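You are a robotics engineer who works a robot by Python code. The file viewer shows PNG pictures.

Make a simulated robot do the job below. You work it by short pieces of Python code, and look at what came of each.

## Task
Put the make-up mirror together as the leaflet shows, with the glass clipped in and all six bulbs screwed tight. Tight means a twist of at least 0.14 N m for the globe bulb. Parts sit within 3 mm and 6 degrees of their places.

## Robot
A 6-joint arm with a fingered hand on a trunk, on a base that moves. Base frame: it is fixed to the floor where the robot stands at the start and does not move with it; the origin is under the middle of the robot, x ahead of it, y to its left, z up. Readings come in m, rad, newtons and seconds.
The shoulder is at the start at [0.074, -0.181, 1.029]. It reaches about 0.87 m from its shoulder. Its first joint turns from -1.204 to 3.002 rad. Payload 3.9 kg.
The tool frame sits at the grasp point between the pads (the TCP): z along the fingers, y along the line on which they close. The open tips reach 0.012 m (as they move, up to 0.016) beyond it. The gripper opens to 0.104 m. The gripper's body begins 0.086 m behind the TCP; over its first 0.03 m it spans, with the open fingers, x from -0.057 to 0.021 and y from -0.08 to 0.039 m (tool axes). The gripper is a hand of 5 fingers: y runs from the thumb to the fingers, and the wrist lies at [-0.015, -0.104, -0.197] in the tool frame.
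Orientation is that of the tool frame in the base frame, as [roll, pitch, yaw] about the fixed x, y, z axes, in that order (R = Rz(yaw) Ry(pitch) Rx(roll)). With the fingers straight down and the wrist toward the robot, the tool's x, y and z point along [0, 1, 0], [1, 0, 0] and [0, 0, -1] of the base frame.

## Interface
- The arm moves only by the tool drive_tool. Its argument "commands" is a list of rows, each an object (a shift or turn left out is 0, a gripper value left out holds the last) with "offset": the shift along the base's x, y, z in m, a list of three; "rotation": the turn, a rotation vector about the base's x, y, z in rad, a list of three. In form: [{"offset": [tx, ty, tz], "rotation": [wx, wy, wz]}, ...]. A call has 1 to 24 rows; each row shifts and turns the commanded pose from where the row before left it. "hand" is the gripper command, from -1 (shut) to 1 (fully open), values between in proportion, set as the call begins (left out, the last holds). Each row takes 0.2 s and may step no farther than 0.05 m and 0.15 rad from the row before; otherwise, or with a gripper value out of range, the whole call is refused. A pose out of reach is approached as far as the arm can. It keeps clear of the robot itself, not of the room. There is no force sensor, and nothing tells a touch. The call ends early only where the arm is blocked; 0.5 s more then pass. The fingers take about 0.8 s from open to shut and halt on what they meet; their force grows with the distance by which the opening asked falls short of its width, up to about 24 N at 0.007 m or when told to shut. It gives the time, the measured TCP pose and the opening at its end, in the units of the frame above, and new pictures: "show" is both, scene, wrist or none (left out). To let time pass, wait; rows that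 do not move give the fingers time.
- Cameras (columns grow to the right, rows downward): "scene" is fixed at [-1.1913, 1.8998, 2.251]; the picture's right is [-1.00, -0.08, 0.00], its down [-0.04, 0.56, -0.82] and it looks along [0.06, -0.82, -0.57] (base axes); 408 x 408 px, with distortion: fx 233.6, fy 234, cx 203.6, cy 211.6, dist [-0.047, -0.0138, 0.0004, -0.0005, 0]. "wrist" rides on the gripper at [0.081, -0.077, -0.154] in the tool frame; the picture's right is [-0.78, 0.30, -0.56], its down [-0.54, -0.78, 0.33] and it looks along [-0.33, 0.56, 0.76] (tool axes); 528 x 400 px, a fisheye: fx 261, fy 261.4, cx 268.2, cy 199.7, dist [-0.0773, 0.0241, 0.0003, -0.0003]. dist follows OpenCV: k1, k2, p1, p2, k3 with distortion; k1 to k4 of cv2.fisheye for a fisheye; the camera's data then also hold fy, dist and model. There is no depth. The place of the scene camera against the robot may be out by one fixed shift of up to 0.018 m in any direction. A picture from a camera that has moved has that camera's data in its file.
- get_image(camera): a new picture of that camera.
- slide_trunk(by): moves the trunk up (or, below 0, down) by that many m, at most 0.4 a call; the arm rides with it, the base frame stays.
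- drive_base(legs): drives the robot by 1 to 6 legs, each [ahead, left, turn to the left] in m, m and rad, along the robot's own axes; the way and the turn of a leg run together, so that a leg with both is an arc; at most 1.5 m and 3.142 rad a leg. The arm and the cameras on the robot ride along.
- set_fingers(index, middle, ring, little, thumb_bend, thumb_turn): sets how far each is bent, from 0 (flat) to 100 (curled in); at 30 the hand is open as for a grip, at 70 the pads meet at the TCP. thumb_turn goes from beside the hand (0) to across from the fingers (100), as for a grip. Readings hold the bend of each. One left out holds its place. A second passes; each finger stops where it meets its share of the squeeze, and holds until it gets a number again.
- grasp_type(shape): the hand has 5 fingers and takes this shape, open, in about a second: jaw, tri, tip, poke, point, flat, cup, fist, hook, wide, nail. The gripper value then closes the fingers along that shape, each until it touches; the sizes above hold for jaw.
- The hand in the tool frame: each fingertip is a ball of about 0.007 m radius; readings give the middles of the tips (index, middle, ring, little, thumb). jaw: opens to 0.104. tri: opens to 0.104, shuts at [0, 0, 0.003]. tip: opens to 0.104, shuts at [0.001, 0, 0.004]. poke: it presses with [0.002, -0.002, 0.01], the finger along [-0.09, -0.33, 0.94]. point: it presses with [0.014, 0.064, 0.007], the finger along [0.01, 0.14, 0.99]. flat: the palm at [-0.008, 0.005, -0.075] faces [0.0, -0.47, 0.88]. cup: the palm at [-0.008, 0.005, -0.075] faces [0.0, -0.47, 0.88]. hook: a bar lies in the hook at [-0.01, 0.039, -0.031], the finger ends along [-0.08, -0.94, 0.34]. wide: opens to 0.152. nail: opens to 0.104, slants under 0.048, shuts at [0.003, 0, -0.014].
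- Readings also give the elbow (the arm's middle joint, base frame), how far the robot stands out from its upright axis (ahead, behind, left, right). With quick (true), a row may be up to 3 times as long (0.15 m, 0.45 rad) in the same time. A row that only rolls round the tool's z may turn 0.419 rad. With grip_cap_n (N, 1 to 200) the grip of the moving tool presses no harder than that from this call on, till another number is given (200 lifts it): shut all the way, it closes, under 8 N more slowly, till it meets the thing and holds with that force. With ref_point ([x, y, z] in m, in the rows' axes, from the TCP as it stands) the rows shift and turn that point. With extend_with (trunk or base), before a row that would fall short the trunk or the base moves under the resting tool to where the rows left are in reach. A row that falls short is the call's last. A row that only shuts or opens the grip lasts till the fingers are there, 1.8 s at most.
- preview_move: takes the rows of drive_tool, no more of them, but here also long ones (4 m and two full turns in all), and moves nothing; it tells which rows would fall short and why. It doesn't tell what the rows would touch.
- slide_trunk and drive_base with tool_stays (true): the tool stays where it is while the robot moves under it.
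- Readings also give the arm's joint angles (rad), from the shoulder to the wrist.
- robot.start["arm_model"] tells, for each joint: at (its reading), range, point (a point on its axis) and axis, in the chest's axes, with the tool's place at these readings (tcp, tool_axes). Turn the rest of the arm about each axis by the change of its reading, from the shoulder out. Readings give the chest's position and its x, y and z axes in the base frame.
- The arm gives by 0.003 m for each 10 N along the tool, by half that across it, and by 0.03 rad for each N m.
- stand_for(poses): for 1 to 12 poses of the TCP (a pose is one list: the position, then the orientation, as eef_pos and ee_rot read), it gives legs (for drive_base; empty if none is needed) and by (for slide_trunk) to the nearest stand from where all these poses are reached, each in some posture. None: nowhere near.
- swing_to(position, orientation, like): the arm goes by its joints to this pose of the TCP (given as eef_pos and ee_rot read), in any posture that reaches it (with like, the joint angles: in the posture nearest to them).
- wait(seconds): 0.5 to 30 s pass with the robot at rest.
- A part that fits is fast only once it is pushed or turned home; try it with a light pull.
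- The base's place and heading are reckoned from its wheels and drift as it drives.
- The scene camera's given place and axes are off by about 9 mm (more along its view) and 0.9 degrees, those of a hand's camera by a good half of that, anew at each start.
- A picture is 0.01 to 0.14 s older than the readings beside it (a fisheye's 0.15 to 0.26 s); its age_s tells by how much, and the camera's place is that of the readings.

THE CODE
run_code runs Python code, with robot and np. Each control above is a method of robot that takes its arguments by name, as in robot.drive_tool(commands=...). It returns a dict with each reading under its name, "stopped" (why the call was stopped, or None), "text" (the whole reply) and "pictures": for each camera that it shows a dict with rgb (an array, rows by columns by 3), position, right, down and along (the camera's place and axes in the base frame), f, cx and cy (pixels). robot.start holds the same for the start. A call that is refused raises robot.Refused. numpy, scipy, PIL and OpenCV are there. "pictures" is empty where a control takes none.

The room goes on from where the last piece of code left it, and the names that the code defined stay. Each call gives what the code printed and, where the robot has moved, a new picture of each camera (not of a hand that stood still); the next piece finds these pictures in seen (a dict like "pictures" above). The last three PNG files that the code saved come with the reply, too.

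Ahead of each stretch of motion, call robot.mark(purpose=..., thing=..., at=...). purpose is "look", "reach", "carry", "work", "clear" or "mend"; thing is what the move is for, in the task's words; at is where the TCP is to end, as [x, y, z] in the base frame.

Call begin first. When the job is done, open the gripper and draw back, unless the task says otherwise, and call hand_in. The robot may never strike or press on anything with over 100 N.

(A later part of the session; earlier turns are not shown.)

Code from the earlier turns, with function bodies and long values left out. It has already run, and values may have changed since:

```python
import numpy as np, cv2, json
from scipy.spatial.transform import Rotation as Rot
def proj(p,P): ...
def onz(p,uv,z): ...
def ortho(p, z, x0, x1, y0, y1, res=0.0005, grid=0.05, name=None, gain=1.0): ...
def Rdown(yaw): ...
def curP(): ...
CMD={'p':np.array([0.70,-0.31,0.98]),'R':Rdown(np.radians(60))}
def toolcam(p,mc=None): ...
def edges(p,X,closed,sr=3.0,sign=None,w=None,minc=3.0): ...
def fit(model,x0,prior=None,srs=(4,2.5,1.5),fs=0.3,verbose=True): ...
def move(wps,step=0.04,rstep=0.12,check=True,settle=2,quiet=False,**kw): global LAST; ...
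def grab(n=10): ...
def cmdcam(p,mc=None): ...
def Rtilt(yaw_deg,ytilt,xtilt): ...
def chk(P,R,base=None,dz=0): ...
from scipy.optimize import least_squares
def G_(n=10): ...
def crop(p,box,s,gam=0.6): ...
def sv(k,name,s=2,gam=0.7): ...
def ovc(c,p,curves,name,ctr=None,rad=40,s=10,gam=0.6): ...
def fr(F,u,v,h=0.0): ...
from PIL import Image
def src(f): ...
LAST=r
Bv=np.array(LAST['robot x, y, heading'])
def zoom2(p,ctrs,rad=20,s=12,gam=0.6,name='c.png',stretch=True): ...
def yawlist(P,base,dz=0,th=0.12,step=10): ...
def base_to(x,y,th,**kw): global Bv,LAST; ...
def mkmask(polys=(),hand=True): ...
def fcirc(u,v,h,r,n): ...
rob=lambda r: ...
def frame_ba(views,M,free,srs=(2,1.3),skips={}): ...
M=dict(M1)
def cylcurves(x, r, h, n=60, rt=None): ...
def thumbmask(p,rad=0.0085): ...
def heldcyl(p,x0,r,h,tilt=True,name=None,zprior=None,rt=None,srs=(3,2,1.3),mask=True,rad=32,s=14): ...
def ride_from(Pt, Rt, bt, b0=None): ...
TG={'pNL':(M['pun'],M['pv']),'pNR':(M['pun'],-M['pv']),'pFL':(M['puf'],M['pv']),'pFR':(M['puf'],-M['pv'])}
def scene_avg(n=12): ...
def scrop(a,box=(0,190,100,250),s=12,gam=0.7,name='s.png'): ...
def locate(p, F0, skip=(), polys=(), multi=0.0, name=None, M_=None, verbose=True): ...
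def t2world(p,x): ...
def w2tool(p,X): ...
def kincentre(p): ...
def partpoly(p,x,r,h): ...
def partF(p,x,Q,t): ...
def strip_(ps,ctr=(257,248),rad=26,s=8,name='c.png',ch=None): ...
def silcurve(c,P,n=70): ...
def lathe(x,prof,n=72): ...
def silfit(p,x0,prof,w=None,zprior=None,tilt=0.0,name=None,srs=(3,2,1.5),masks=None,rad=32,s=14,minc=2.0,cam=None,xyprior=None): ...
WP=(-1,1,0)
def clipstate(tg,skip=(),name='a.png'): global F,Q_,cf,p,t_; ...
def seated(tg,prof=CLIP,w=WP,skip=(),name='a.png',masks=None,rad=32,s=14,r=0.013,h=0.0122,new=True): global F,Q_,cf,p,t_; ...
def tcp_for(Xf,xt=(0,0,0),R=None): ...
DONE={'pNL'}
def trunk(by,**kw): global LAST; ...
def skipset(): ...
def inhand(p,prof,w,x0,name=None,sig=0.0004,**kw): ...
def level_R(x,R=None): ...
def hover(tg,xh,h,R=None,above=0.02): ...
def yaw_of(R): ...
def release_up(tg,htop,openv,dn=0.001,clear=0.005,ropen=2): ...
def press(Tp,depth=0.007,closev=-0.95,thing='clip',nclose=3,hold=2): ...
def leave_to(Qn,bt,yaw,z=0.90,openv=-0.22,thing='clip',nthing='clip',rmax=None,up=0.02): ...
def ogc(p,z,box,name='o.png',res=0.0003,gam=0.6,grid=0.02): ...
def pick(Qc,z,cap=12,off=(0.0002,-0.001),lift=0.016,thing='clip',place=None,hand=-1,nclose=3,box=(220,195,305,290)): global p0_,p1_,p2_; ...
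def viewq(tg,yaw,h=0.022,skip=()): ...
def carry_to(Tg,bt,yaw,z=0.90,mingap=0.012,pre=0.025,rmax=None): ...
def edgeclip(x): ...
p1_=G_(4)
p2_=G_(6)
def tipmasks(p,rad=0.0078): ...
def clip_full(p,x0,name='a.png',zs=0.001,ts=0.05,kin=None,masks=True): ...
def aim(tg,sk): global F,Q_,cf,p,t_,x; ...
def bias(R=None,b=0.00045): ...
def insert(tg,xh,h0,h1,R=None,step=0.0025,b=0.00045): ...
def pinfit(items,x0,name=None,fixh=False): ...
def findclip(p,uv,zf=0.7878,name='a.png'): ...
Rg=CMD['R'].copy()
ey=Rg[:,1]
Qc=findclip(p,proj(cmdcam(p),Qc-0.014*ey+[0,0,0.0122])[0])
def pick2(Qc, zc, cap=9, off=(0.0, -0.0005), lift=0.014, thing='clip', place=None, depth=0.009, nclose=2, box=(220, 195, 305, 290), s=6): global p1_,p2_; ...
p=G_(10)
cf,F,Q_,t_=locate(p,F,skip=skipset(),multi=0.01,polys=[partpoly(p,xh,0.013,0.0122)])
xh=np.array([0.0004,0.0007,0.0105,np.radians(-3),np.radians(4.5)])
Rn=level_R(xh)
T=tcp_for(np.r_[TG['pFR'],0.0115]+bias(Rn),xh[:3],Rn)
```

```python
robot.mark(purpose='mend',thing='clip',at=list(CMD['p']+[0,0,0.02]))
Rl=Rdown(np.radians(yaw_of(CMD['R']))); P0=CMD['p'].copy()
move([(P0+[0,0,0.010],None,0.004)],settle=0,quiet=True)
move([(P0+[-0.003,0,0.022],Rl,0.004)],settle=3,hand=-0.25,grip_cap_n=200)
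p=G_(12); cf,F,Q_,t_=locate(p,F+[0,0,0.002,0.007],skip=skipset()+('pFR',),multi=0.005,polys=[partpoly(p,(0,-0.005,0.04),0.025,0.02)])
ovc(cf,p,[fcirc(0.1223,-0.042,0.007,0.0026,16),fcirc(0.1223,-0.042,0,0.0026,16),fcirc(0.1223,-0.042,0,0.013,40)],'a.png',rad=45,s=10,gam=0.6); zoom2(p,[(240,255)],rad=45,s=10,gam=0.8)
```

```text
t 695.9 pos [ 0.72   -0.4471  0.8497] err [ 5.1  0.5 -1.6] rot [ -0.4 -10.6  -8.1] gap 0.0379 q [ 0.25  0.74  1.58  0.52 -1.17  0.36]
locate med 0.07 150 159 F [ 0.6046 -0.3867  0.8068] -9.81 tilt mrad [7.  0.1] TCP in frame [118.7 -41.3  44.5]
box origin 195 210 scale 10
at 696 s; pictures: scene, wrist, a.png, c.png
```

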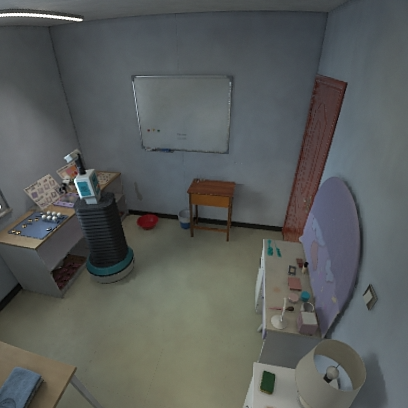

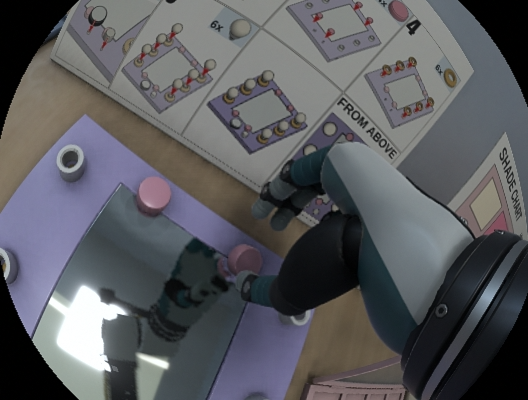

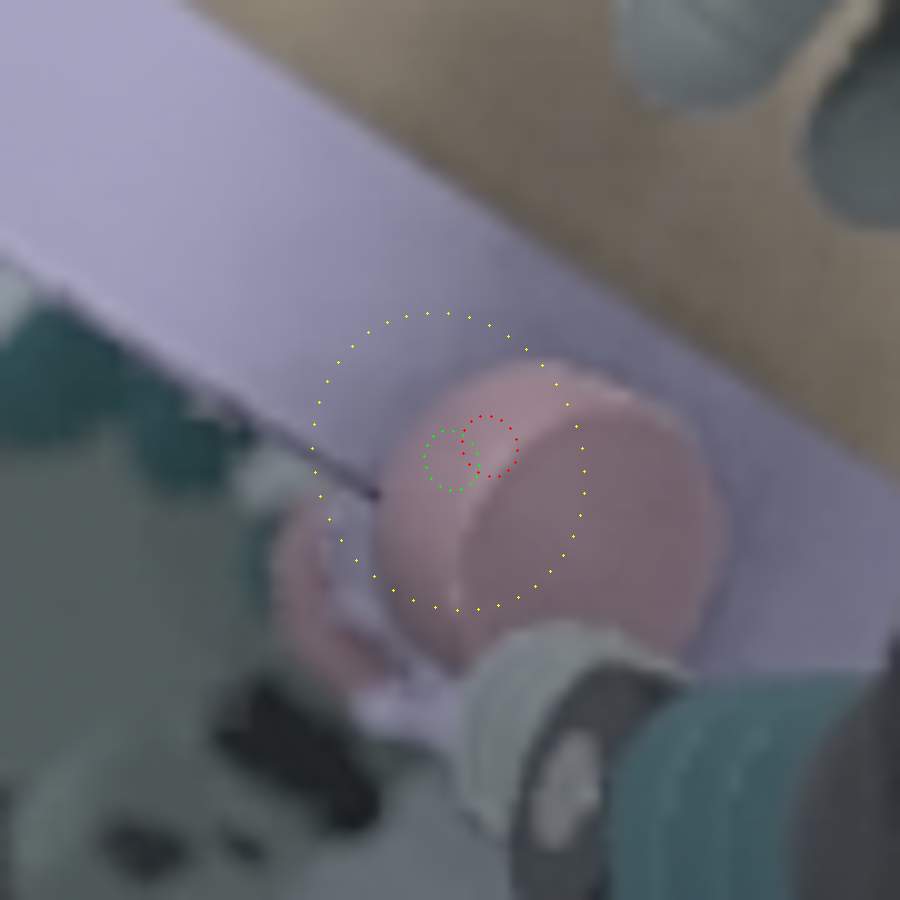

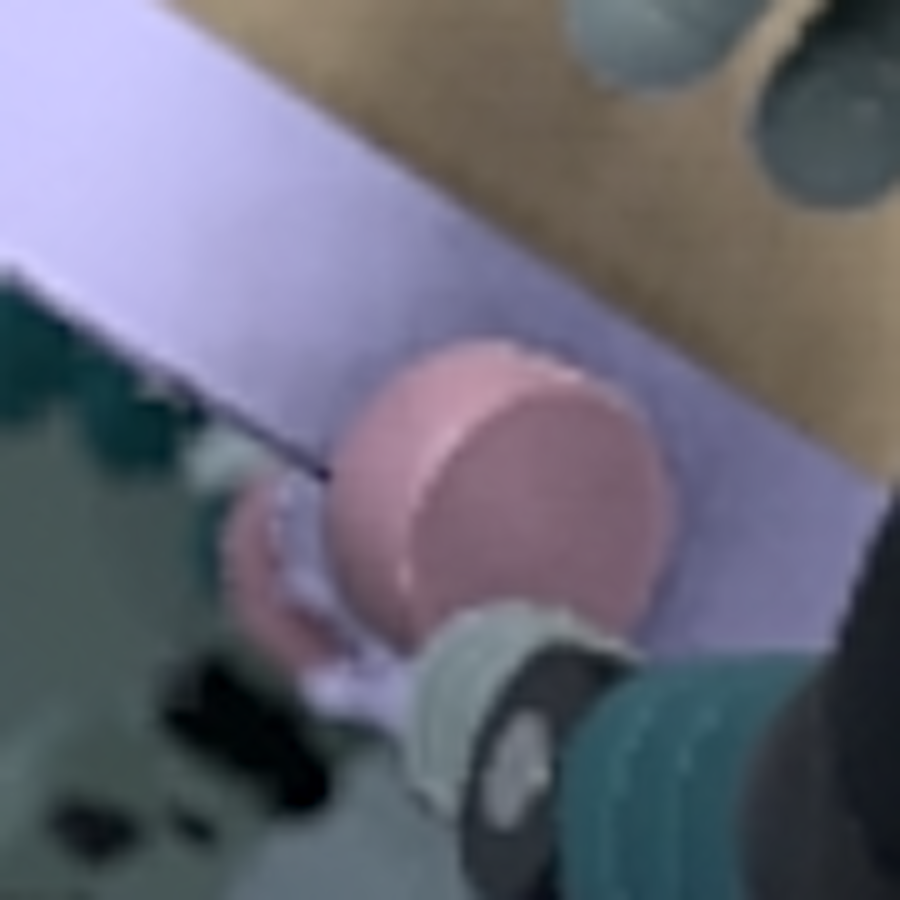

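```python
def fclip(x):
    R=Rot.from_rotvec([x[3],x[4],0]).as_matrix(); t=np.linspace(0,2*np.pi,60,endpoint=False); C=np.stack([np.cos(t),np.sin(t),0*t],1)@R.T
    return np.array(x[:3])+C*0.0131,np.array(x[:3])+C*0.0125+0.0118*R[:,2]
cf['mask']=mkmask([thumbmask(p)],hand=False)
best_=None
for az in np.radians([180,210,240,270]):
    x=np.array([0.1223+0.007*np.cos(az),-0.042+0.007*np.sin(az),0.0045,-0.36*np.sin(az),0.36*np.cos(az)])
    for sr in (5,3,2,1.5):
        b,t=fclip(x); i,e,n,st=edges(cf,silcurve(cf,np.vstack([b,t])),True,sr,w=WP,minc=2); i2,e2,n2,_=edges(cf,t,True,sr,minc=2.5)
        def f(x):
            b,t=fclip(x); return np.r_[rob(((proj(cf,np.vstack([b,t]))@n.T).max(0)-np.sum(e*n,1))/0.3),rob(np.sum((proj(cf,t[i2])-e2)*n2,1)/0.3),b[:,2].min()/0.0002]
        s=least_squares(f,x,x_scale=[0.001]*3+[0.02]*2); x=s.x
    sc=np.sum(np.abs(s.fun)<0.8); print(np.round(x[:3]*1000,1),np.round(np.degrees(x[3:]),1),sc)
    if best_ is None or sc>best_[0]: best_=(sc,x)
xf=best_[1]; ovc(cf,p,list(fclip(xf)),'a.png',rad=32,s=14); b,t=fclip(xf); print(np.round(b[np.argmax(b[:,2])]*1000,1),np.round(b[np.argmin(b[:,2])]*1000,1))
```

```text
[111.2 -39.5   3.8] [16.9 -0.6] 25
[118.6 -47.1   5.9] [ 16.7 -21.3] 71
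[118.6 -47.1   6. ] [ 16.7 -21.3] 71
[118.6 -47.1   6. ] [ 16.7 -21.2] 70
[128.1 -40.3  11.9] [109.2 -53.9   0. ]
at 696 s; pictures: a.png
```

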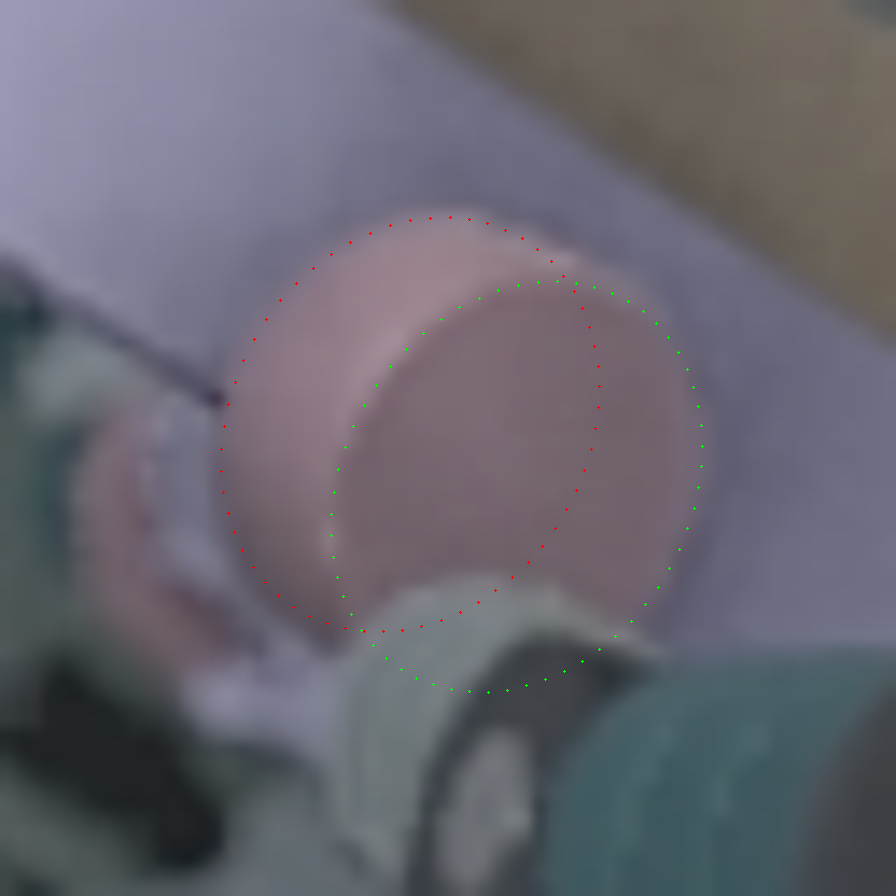

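```python
Rf=Rdown(F[3])
w=[(tcp_for([0.113,-0.047,0.028],R=Rf),Rf,0.012),(tcp_for([0.113,-0.047,0.0192],R=Rf),Rf,0.006),(tcp_for([0.088,-0.047,0.0192],R=Rf),Rf,0.006),(tcp_for([0.075,-0.047,0.017],R=Rf),Rf,0.007),(tcp_for([0.083,-0.047,0.020],R=Rf),Rf,0.01)]
robot.mark(purpose='mend',thing='clip',at=list(w[-1][0]))
move(w,settle=3)
p=G_(10); cf,F,Q_,t_=locate(p,F,skip=skipset(),polys=[partpoly(p,(0,0,0.02),0.025,0.02)]); zoom2(p,[(250,245)],rad=50,s=9,gam=0.8)
```

```text
t 699.0 pos [ 0.6825 -0.447   0.8256] err [ 4.   0.1 -1.4] rot [ 1.6 -8.  -8.5] gap 0.0379 q [ 0.07  0.79  1.68  0.49 -1.09  0.52]
locate med 0.07 214 230 F [ 0.605  -0.3862  0.8075] -9.86 tilt mrad [3. 3.] TCP in frame [ 82.9 -47.5  19.6]
box origin 200 195 scale 9
at 699 s; pictures: scene, wrist, c.png
```

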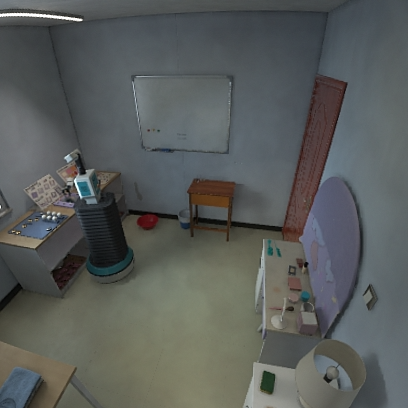

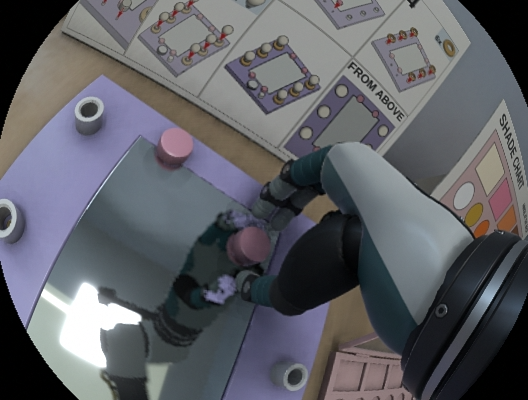

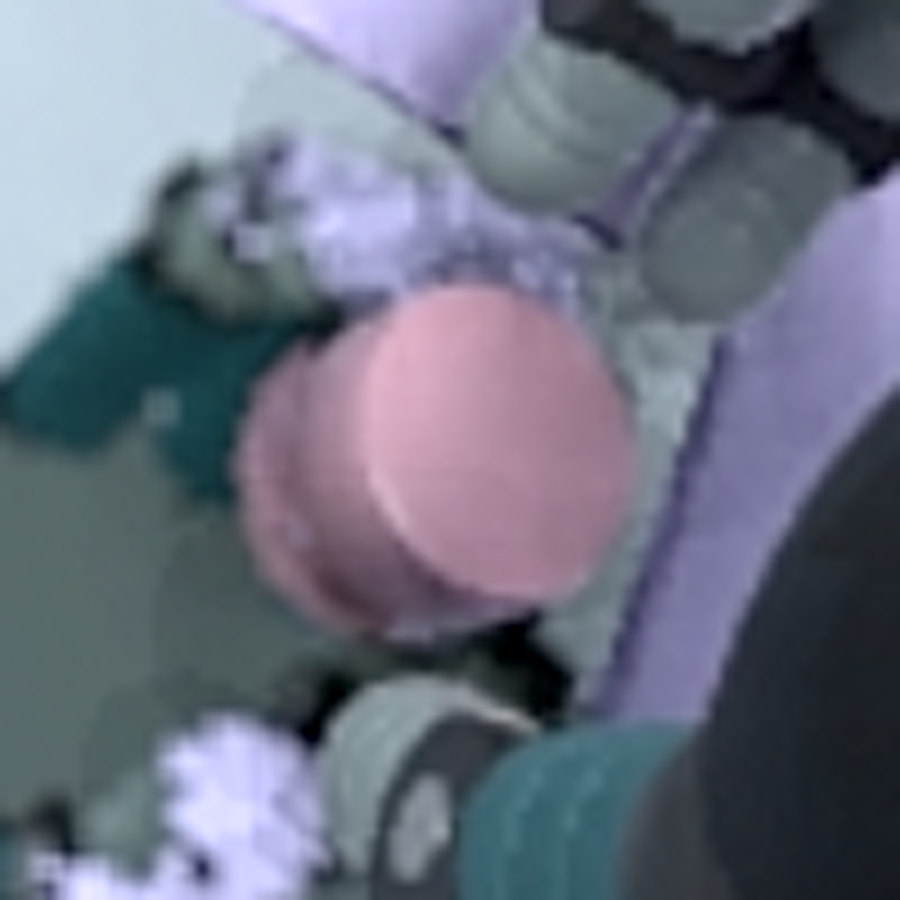

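```python
cf['mask']=mkmask([thumbmask(p)],hand=False)
X=onz(cf,[(255.2,243.6)],0.012)[0]
xx=fit(lambda x:[(cf,fcirc(x[0],x[1],0.0118,x[2],48),True,{})],[X[0],X[1],0.0127],srs=(3,2,1.3)); print(xx)
Qc=Q_@np.array([xx[0],xx[1],0])+t_; print(w2tool(p,Qc))
Rg=CMD['R'].copy(); T=tcp_for([xx[0],xx[1],0],(0,-0.0003,0.0108))
robot.mark(purpose='reach',thing='clip',at=list(T))
move([(T+[0,0,0.006],Rg,0.005),(T-[0,0,0.0005],Rg,0.004)],settle=1,quiet=True,hand=-0.36)
move([],check=False,settle=2,hand=-1,grip_cap_n=9)
move([(T-[0,0,0.006],Rg,0.003)],settle=1)
xh=np.array([0,0,0.0098,0,0]); T2=tcp_for(np.r_[TG['pFR'],0.0115]+bias(Rg),xh[:3],Rg)
robot.mark(purpose='carry',thing='clip',at=list(T2))
move([(np.r_[T[:2],T2[2]+0.001],Rg,0.01),(T2,Rg,0.02)],settle=3)
aim(TG['pFR'],('pFR',))
```

```text
fit n 44 med px 0.188 inl 0.77
[ 0.0865 -0.0462  0.0129]
[0.0012 0.0035 0.0196]
t 700.9 pos [ 0.6866 -0.4465  0.8163] err [ 4.1  0.1 -1.4] rot [ 3.3 -4.2 -7.5] gap 0.0214 q [ 0.09  0.76  1.65  0.47 -1.09  0.49]
t 701.8 pos [ 0.6871 -0.4467  0.8159] err [ 4.6 -0.1  3.7] rot [ 3.4 -9.3 -7.5] gap 0.0208 q [ 0.1   0.76  1.64  0.48 -1.08  0.48]
t 703.3 pos [ 0.724  -0.4488  0.8271] err [ 6.  -0.6 -1.5] rot [ 2.2 -5.  -8.5] gap 0.0205 q [ 0.27  0.69  1.51  0.46 -1.13  0.37]
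full [0.02 0.94 9.97] tilt deg [-3.9  1.8] 24 7 kin [-0.1  0.3 18.7]
locate med 0.07 144 150 F [ 0.604  -0.3854  0.8078] -9.8 tilt mrad [2.7 3. ] TCP in frame [123.  -42.5  20.8]
[ 1.65 -0.4  10.87] [ 0.71 -0.42 11.04]
at 703 s; pictures: scene, wrist, a.png
```

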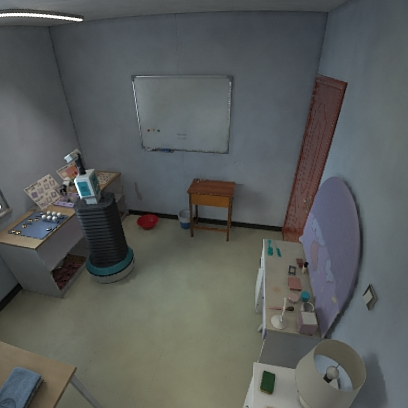

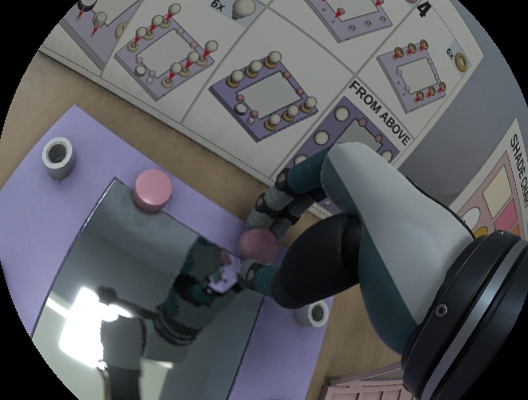

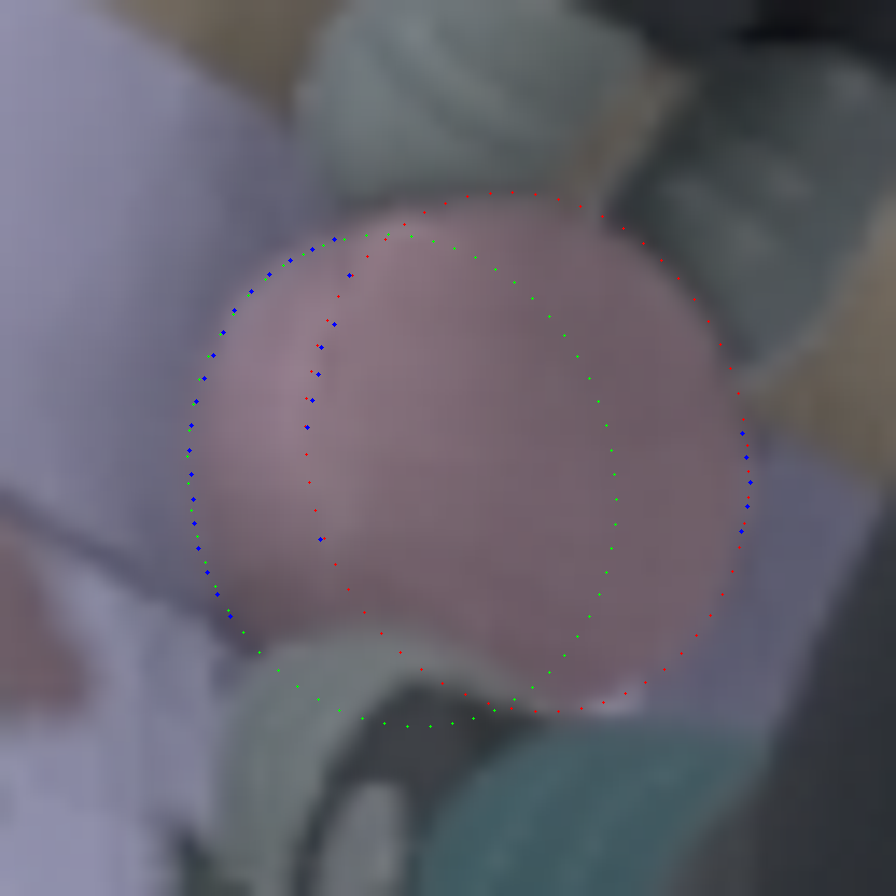

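```python
xh=np.array([0.0,0.0006,0.0100,0,0]); z0=F[2]
T0=tcp_for(np.r_[TG['pFR'],0]+np.array([-0.0001,0.0004,0]),xh[:3])
move([(T0+[0,0,0.0092],None,0.003),(T0+[0,0,0.0092],None),(T0+[0,0,0.001],None,0.003)],settle=3)
aim(TG['pFR'],('pFR',)); print('deflection',(z0-F[2])*1000)
```

```text
t 705.0 pos [ 0.7228 -0.447   0.8167] err [ 6.   0.1 -2.1] rot [ 0.6 -7.8 -8.5] gap 0.0205 q [ 0.26  0.67  1.5   0.44 -1.11  0.37]
full [-0.83  1.24  9.83] tilt deg [-2.5 -7.1] 18 12 kin [-0.1  0.3 18.7]
locate med 0.07 147 154 F [ 0.6044 -0.3869  0.8063] -9.82 tilt mrad [4.6 2.7] TCP in frame [120.9 -40.2  12.5]
[-0.1   0.97  2.66] [-0.74  1.79  2.49]
deflection 1.485285113136059
at 705 s; pictures: scene, wrist, a.png
```

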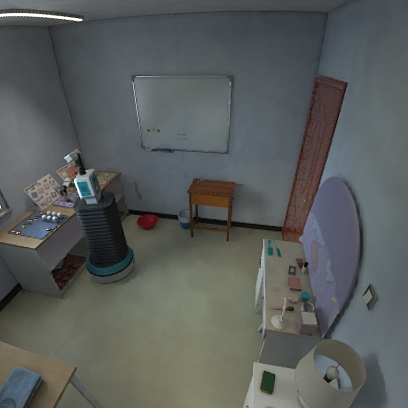

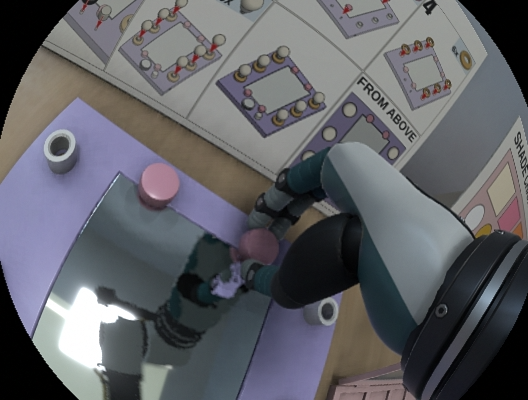

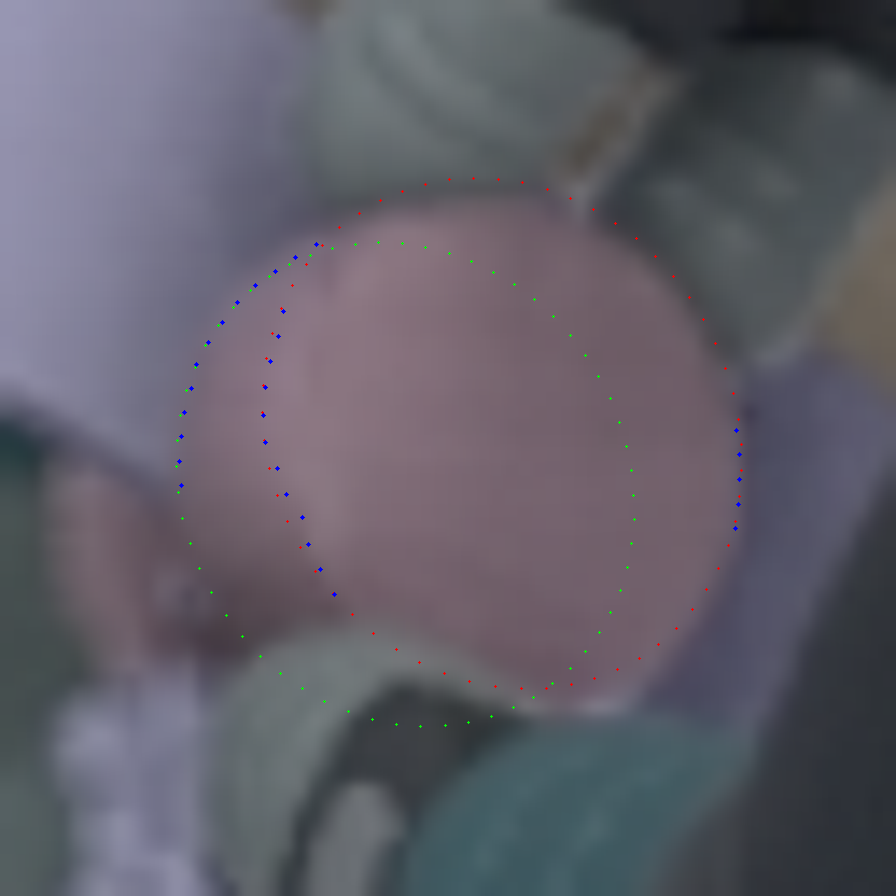

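```python
Tp=release_up(TG['pFR'],0.0122,-0.3,dn=0.0005)
seated(TG['pFR'],skip=skipset()+('pFR',))
```

```text
t 707.8 pos [ 0.7213 -0.4483  0.8312] err [ 4.5  0.6 -2.8] rot [ 0.8 -6.8 -9.5] gap 0.0365 q [ 0.26  0.7   1.53  0.46 -1.14  0.38]
locate med 0.07 134 144 F [ 0.6047 -0.3869  0.8074] -9.77 tilt mrad [5.2 1.7] TCP in frame [121.  -42.2  26.6]
if down: off [-0.44  1.19  0.01] 0.12  if centred: [ 0.08  0.1  -1.72] 0.26
at 708 s; pictures: scene, wrist, a.png
```

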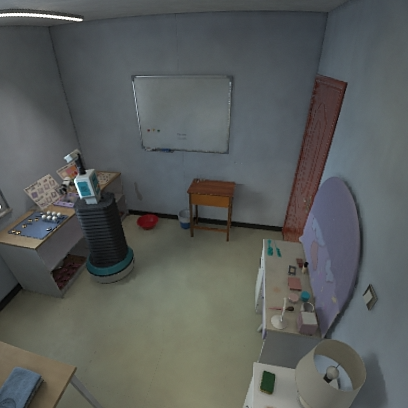

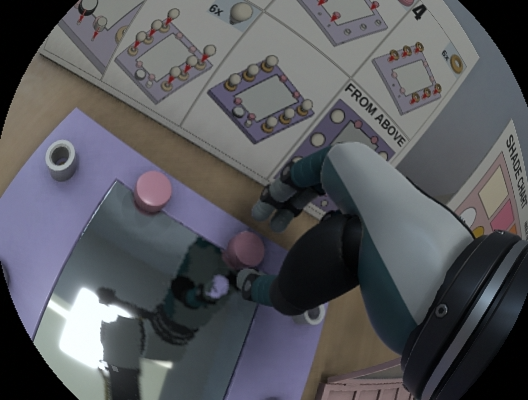

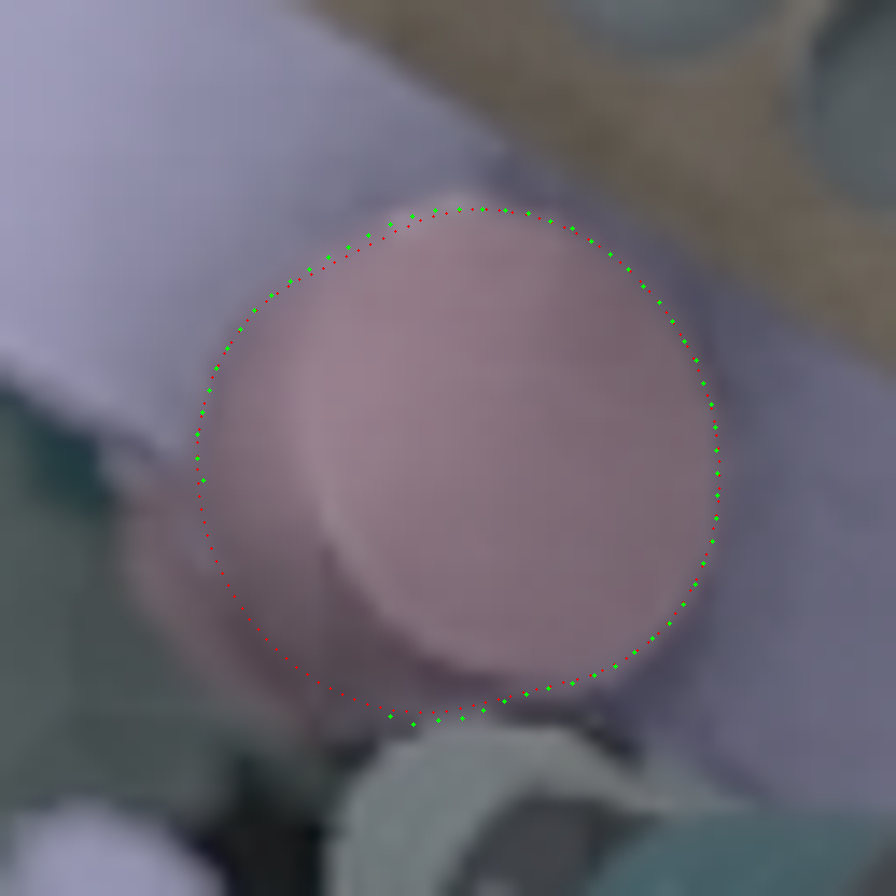

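```python
Tp=tcp_for(np.r_[np.array(TG['pFR'])+[0,0.0005],0.0122],(0,0.001,0.0105))
press(Tp,depth=0.0075); print('reading z - cmd',curP()[2]-CMD['p'][2]); DONE.add('pFR')
Q4=np.array([0.845,0.133]); bt=(0.115,0.05,0.92)
print(yawlist((*Q4,0.797),bt))
leave_to(Q4,bt,30,rmax=0.68,openv=0.02,nthing='collar')
move([(np.r_[Q4-[0.01,0.0],0.865],Rdown(np.radians(33))),(np.r_[Q4,0.845],Rdown(np.radians(35)))],step=0.04,settle=3)
p=G_(10); sv(p['k'],'w.png'); ogc(p,0.7945,(0.72,0.98,-0.09,0.28),res=0.0004); print(np.round(np.array(LAST['fingertips'])[[0,1,4]]*1000,1).tolist())
```

```text
t 711.6 pos [ 0.7234 -0.4489  0.8265] err [ 6.2 -0.5  3.9] rot [ -2.5 -14.4  -7.5] gap 0.0029 q [ 0.26  0.69  1.51  0.45 -1.12  0.37]
reading z - cmd 0.003909876033946547
[(-60, 0.16), (-50, 0.33), (-40, 0.47), (-30, 0.58), (-20, 0.65), (-10, 0.67), (0, 0.7), (10, 0.74), (20, 0.78), (30, 0.73), (40, 0.71), (50, 0.71), (60, 0.69), (70, 0.62), (80, 0.48), (90, 0.27)]
margins 0.52 0.73 start [ 0.681 -0.435  0.9  ] x max by the leaflet 0.787
t 713.5 pos [ 0.6873 -0.4349  0.8974] err [ 6.2  0.2 -2.6] rot [ 0.3 -8.8 -4.4] gap 0.0525 q [ 0.12  0.9   1.83  0.55 -1.26  0.62]
t 715.9 stopped None pos [0.7968 0.1228 0.8964] rot [ 3.135 -0.004  2.072] gap 0.0533 q [ 0.12  0.9   0.    1.83  0.55 -1.26  0.63] bend [50.0, 50.0, 95.0, 96.0, 49.0, 100.0]
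base [0.1177, 0.0499, 0.912] [0.536, 0.317, 0.284, 0.558]
ridden cmd - reading [-2.9 -1.6  3.6] [-6.7  3.8 14.4] None
t 717.2 pos [0.8463 0.136  0.8433] err [ 1.3  3.  -1.7] rot [  8.2  -4.8 -13.7] gap 0.0534 q [ 0.31  0.73  1.47  0.55 -1.13  0.27]
[[8.6, 33.8, 4.2], [-7.5, 33.3, 3.7], [-0.7, -35.5, 3.1]]
at 717 s; pictures: scene, wrist, w.png, o.png
```

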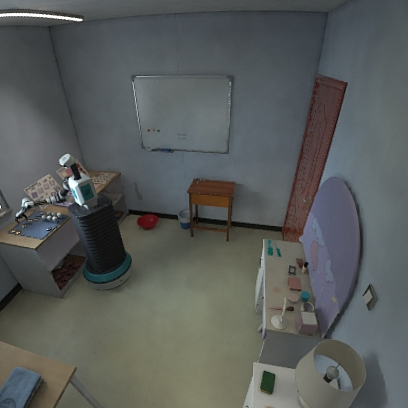

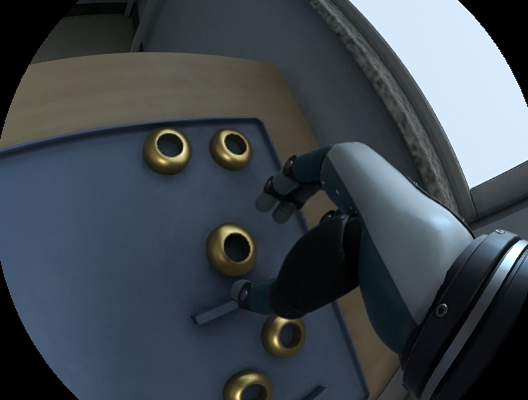

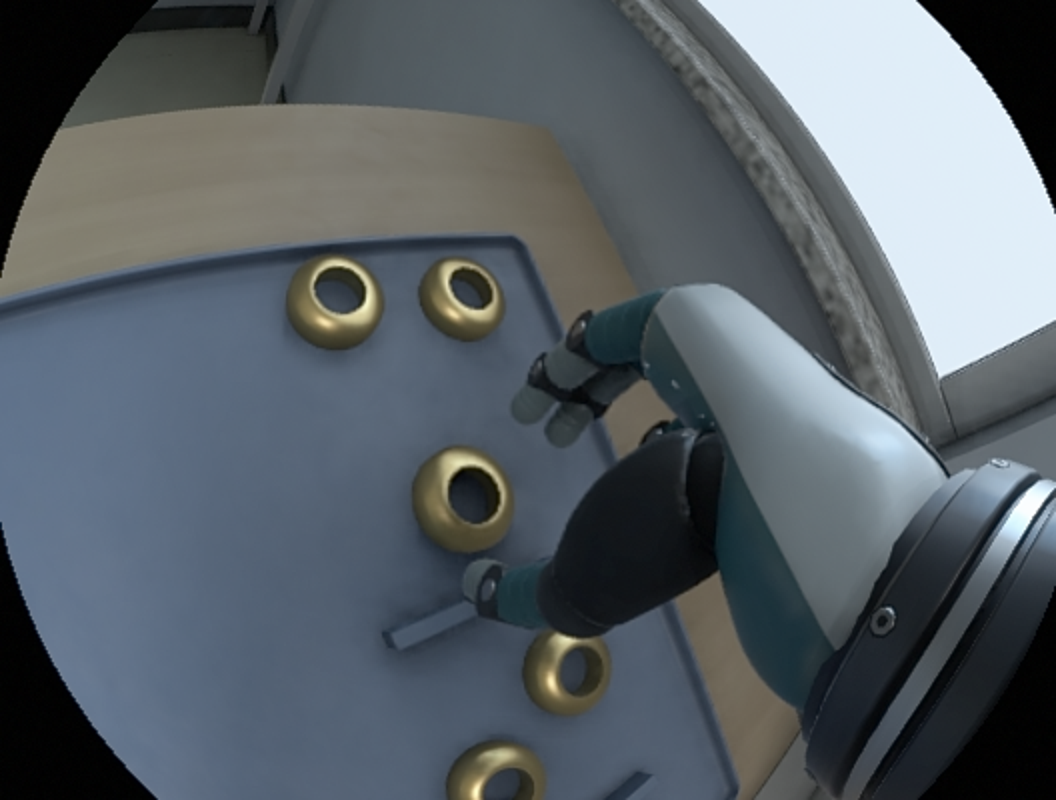

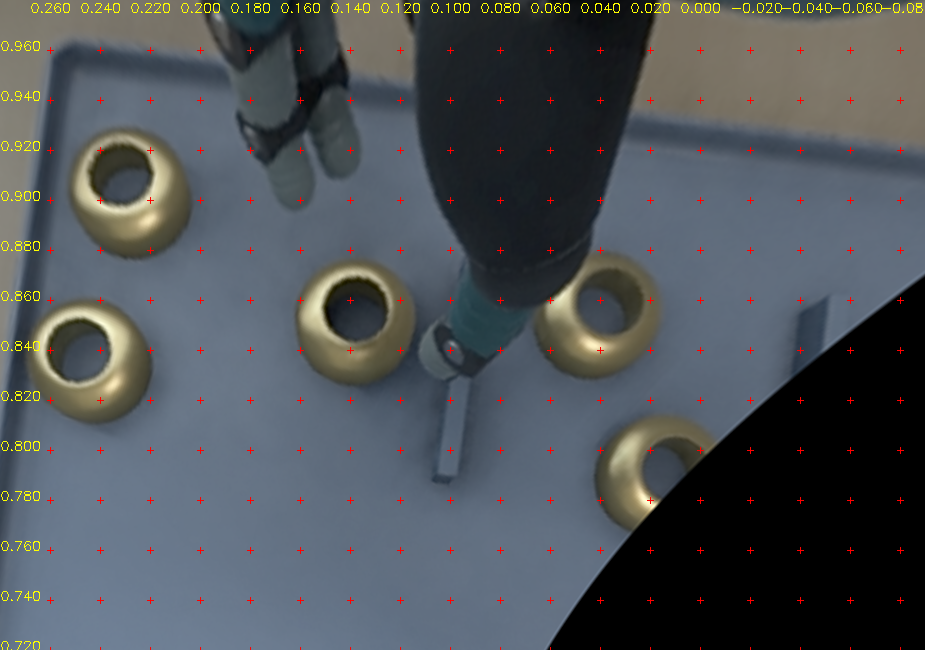

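```python
import time
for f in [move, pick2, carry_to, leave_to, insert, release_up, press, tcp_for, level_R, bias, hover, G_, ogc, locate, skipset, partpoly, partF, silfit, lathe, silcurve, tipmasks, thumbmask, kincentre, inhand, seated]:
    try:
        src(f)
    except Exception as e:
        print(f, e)
```

```text
at 717 s; pictures: none, as the robot has not moved
```

```python
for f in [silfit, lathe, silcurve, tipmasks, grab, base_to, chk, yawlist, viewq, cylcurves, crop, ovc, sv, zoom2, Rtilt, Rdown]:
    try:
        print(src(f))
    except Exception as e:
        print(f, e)
print(M, DONE, CMD, Bv, F)
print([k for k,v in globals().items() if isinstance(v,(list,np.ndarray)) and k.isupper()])
p=G_(8); sv(p)
```

```text
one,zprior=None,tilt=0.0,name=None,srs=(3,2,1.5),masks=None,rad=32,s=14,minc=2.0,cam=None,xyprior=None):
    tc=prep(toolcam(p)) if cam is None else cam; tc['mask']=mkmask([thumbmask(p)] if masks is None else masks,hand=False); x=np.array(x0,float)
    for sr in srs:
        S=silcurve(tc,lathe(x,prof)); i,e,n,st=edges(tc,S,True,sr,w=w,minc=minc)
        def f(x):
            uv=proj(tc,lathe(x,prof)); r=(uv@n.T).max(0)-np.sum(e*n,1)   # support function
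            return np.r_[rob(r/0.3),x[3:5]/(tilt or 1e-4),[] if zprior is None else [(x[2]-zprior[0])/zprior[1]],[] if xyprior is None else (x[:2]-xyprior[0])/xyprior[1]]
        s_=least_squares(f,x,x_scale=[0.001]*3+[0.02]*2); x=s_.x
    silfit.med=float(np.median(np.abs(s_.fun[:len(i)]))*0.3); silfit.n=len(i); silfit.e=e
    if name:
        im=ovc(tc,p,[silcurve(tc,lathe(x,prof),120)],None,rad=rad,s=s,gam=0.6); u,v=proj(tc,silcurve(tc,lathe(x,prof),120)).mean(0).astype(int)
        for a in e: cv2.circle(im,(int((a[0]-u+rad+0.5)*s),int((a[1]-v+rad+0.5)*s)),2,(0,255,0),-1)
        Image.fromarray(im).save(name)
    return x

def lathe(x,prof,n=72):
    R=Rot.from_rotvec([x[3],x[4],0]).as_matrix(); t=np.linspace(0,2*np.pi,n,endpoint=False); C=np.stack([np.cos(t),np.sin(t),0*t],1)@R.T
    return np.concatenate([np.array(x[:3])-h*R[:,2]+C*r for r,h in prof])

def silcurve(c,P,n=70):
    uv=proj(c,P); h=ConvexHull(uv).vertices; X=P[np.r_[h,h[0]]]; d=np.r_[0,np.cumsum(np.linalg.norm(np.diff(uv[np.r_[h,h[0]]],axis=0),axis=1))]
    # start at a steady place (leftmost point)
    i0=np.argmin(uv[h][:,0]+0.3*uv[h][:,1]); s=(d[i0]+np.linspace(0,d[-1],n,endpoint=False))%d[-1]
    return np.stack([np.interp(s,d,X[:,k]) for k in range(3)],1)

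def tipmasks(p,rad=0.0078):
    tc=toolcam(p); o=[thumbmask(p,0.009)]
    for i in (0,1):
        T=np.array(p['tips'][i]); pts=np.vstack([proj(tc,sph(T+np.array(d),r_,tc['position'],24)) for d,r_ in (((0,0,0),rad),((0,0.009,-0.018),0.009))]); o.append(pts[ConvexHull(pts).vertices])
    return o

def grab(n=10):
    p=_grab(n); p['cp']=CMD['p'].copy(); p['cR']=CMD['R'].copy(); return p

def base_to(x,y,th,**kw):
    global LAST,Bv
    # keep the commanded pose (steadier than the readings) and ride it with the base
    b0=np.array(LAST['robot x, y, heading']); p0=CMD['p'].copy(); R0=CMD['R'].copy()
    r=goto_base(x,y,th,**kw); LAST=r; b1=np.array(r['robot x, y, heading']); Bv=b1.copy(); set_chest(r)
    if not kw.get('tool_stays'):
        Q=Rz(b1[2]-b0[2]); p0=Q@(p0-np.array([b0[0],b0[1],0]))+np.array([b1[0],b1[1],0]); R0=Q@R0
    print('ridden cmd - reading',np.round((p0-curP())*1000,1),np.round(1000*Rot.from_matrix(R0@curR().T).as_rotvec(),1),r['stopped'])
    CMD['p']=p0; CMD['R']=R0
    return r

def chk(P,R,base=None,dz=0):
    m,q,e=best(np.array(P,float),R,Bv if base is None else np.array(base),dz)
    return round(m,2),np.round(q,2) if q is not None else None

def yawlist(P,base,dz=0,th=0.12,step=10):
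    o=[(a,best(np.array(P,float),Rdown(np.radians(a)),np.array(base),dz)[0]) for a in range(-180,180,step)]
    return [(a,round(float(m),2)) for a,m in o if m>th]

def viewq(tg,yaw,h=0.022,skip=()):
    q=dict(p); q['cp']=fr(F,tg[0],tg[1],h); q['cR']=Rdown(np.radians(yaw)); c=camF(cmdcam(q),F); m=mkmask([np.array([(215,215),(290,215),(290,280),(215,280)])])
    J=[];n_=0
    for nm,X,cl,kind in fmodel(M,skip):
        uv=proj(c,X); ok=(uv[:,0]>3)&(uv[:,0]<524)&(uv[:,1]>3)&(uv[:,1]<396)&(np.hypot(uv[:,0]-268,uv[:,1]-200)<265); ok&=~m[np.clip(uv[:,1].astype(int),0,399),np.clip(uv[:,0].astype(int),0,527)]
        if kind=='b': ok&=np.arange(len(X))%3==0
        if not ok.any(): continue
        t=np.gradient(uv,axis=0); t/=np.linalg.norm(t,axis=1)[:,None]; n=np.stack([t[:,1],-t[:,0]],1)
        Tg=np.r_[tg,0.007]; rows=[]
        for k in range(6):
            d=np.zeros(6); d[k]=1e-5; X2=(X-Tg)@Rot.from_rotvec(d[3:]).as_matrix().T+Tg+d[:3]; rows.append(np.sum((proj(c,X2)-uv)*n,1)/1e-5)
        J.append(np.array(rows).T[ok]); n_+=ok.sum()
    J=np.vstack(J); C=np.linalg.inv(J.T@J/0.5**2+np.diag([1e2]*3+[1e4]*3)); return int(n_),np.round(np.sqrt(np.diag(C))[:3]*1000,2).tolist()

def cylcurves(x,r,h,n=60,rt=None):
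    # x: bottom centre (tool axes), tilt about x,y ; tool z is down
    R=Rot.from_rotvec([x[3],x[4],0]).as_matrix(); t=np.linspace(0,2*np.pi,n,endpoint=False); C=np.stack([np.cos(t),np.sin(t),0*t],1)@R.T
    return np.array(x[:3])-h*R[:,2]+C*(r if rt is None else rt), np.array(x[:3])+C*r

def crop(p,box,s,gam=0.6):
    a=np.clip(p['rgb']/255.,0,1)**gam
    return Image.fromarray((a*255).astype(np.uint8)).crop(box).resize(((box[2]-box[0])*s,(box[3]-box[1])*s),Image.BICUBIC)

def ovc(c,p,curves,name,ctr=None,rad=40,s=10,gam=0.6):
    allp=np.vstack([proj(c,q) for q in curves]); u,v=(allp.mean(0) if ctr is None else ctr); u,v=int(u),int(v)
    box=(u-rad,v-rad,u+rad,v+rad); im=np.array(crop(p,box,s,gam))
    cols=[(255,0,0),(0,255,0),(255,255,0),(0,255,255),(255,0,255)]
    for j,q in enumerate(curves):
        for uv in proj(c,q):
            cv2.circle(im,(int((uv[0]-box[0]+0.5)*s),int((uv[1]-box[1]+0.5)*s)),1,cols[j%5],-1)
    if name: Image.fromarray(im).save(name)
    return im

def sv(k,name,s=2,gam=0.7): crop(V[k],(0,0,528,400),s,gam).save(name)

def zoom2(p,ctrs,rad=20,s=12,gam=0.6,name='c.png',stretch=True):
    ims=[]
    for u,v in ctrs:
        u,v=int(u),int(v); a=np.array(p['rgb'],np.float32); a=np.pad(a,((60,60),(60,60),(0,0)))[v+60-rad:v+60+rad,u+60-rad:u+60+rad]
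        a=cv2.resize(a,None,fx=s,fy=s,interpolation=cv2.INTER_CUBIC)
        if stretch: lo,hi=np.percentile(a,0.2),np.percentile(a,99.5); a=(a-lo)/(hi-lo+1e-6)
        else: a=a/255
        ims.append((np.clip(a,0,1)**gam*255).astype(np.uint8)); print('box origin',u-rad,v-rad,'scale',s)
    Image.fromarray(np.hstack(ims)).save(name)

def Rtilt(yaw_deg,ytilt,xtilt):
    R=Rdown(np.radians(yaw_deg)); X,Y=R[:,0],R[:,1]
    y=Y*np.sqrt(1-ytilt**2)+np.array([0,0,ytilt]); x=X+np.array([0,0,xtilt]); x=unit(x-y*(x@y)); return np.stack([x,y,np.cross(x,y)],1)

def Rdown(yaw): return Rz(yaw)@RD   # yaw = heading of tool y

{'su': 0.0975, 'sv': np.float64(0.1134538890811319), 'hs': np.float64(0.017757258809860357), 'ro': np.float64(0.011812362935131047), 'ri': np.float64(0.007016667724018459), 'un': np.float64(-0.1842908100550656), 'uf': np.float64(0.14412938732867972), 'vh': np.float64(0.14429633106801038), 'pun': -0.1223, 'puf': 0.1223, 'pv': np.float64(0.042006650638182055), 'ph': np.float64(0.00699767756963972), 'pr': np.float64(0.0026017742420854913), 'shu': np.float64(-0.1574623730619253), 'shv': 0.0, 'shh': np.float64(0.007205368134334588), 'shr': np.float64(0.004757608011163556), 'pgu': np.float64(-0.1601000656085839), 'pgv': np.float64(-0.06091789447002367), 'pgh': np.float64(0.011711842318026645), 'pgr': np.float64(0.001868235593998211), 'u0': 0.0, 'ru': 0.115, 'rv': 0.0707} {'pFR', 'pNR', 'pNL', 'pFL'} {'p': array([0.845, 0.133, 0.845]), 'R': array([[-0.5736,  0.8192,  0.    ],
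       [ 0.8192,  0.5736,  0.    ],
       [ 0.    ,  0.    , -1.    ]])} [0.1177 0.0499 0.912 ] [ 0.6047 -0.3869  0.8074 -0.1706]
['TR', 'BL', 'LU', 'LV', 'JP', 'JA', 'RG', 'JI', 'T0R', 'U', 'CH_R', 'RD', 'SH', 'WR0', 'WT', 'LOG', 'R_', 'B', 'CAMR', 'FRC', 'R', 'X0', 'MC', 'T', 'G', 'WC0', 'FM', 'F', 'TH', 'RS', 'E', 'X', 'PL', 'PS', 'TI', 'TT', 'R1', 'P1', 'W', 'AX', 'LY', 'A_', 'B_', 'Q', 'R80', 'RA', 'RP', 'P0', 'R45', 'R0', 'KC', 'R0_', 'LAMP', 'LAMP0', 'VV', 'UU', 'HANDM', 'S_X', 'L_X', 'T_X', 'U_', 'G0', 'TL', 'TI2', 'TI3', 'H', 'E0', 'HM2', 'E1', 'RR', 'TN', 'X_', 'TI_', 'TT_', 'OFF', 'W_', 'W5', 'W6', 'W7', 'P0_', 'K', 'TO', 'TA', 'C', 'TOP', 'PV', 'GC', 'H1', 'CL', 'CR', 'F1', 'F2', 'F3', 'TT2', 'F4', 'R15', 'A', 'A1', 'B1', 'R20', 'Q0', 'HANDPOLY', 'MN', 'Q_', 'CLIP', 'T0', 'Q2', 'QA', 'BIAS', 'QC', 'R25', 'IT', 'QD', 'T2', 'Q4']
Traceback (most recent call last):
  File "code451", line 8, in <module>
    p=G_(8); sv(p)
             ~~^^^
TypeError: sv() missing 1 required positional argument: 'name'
at 717 s; pictures: none, as the robot has not moved
```

```python
sv(p['k'],'a.png')
ogc(p,0.795,(0.68,0.98,-0.14,0.30),'o.png',res=0.0005)
s=robot.get_image(camera='scene')['pictures']['scene']
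Image.fromarray(s['rgb']).crop((60,120,260,320)).resize((1000,1000),Image.BICUBIC).save('s.png')
import os; print(sorted(os.listdir('.'))[:100])
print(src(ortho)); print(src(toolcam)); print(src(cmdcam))
```

```text
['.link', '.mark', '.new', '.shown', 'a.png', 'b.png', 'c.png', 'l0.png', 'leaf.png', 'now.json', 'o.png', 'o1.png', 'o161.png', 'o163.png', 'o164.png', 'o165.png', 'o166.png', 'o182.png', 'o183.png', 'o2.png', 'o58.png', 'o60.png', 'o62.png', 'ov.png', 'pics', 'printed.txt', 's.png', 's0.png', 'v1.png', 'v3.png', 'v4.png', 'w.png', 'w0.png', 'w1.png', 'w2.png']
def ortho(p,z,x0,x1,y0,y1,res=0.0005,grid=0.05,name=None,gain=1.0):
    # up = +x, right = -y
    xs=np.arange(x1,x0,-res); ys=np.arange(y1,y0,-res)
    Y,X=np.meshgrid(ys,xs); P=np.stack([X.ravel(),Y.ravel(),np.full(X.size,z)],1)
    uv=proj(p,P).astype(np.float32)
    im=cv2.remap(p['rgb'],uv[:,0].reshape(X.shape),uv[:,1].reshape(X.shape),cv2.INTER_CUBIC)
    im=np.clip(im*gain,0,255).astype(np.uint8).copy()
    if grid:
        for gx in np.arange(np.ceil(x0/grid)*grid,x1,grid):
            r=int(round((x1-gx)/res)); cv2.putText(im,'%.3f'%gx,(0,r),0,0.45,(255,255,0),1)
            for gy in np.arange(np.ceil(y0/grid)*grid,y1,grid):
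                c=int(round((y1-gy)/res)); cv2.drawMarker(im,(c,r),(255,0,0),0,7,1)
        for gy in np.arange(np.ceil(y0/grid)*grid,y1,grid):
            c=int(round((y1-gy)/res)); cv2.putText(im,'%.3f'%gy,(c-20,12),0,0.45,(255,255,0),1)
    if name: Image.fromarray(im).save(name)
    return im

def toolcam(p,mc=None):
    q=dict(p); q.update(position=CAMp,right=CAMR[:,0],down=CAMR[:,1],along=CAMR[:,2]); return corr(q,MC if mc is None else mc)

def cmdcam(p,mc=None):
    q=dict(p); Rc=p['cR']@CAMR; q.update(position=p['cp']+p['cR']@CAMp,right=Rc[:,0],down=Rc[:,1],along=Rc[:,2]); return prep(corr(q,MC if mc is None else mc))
at 717 s; pictures: a.png, o.png, s.png
```

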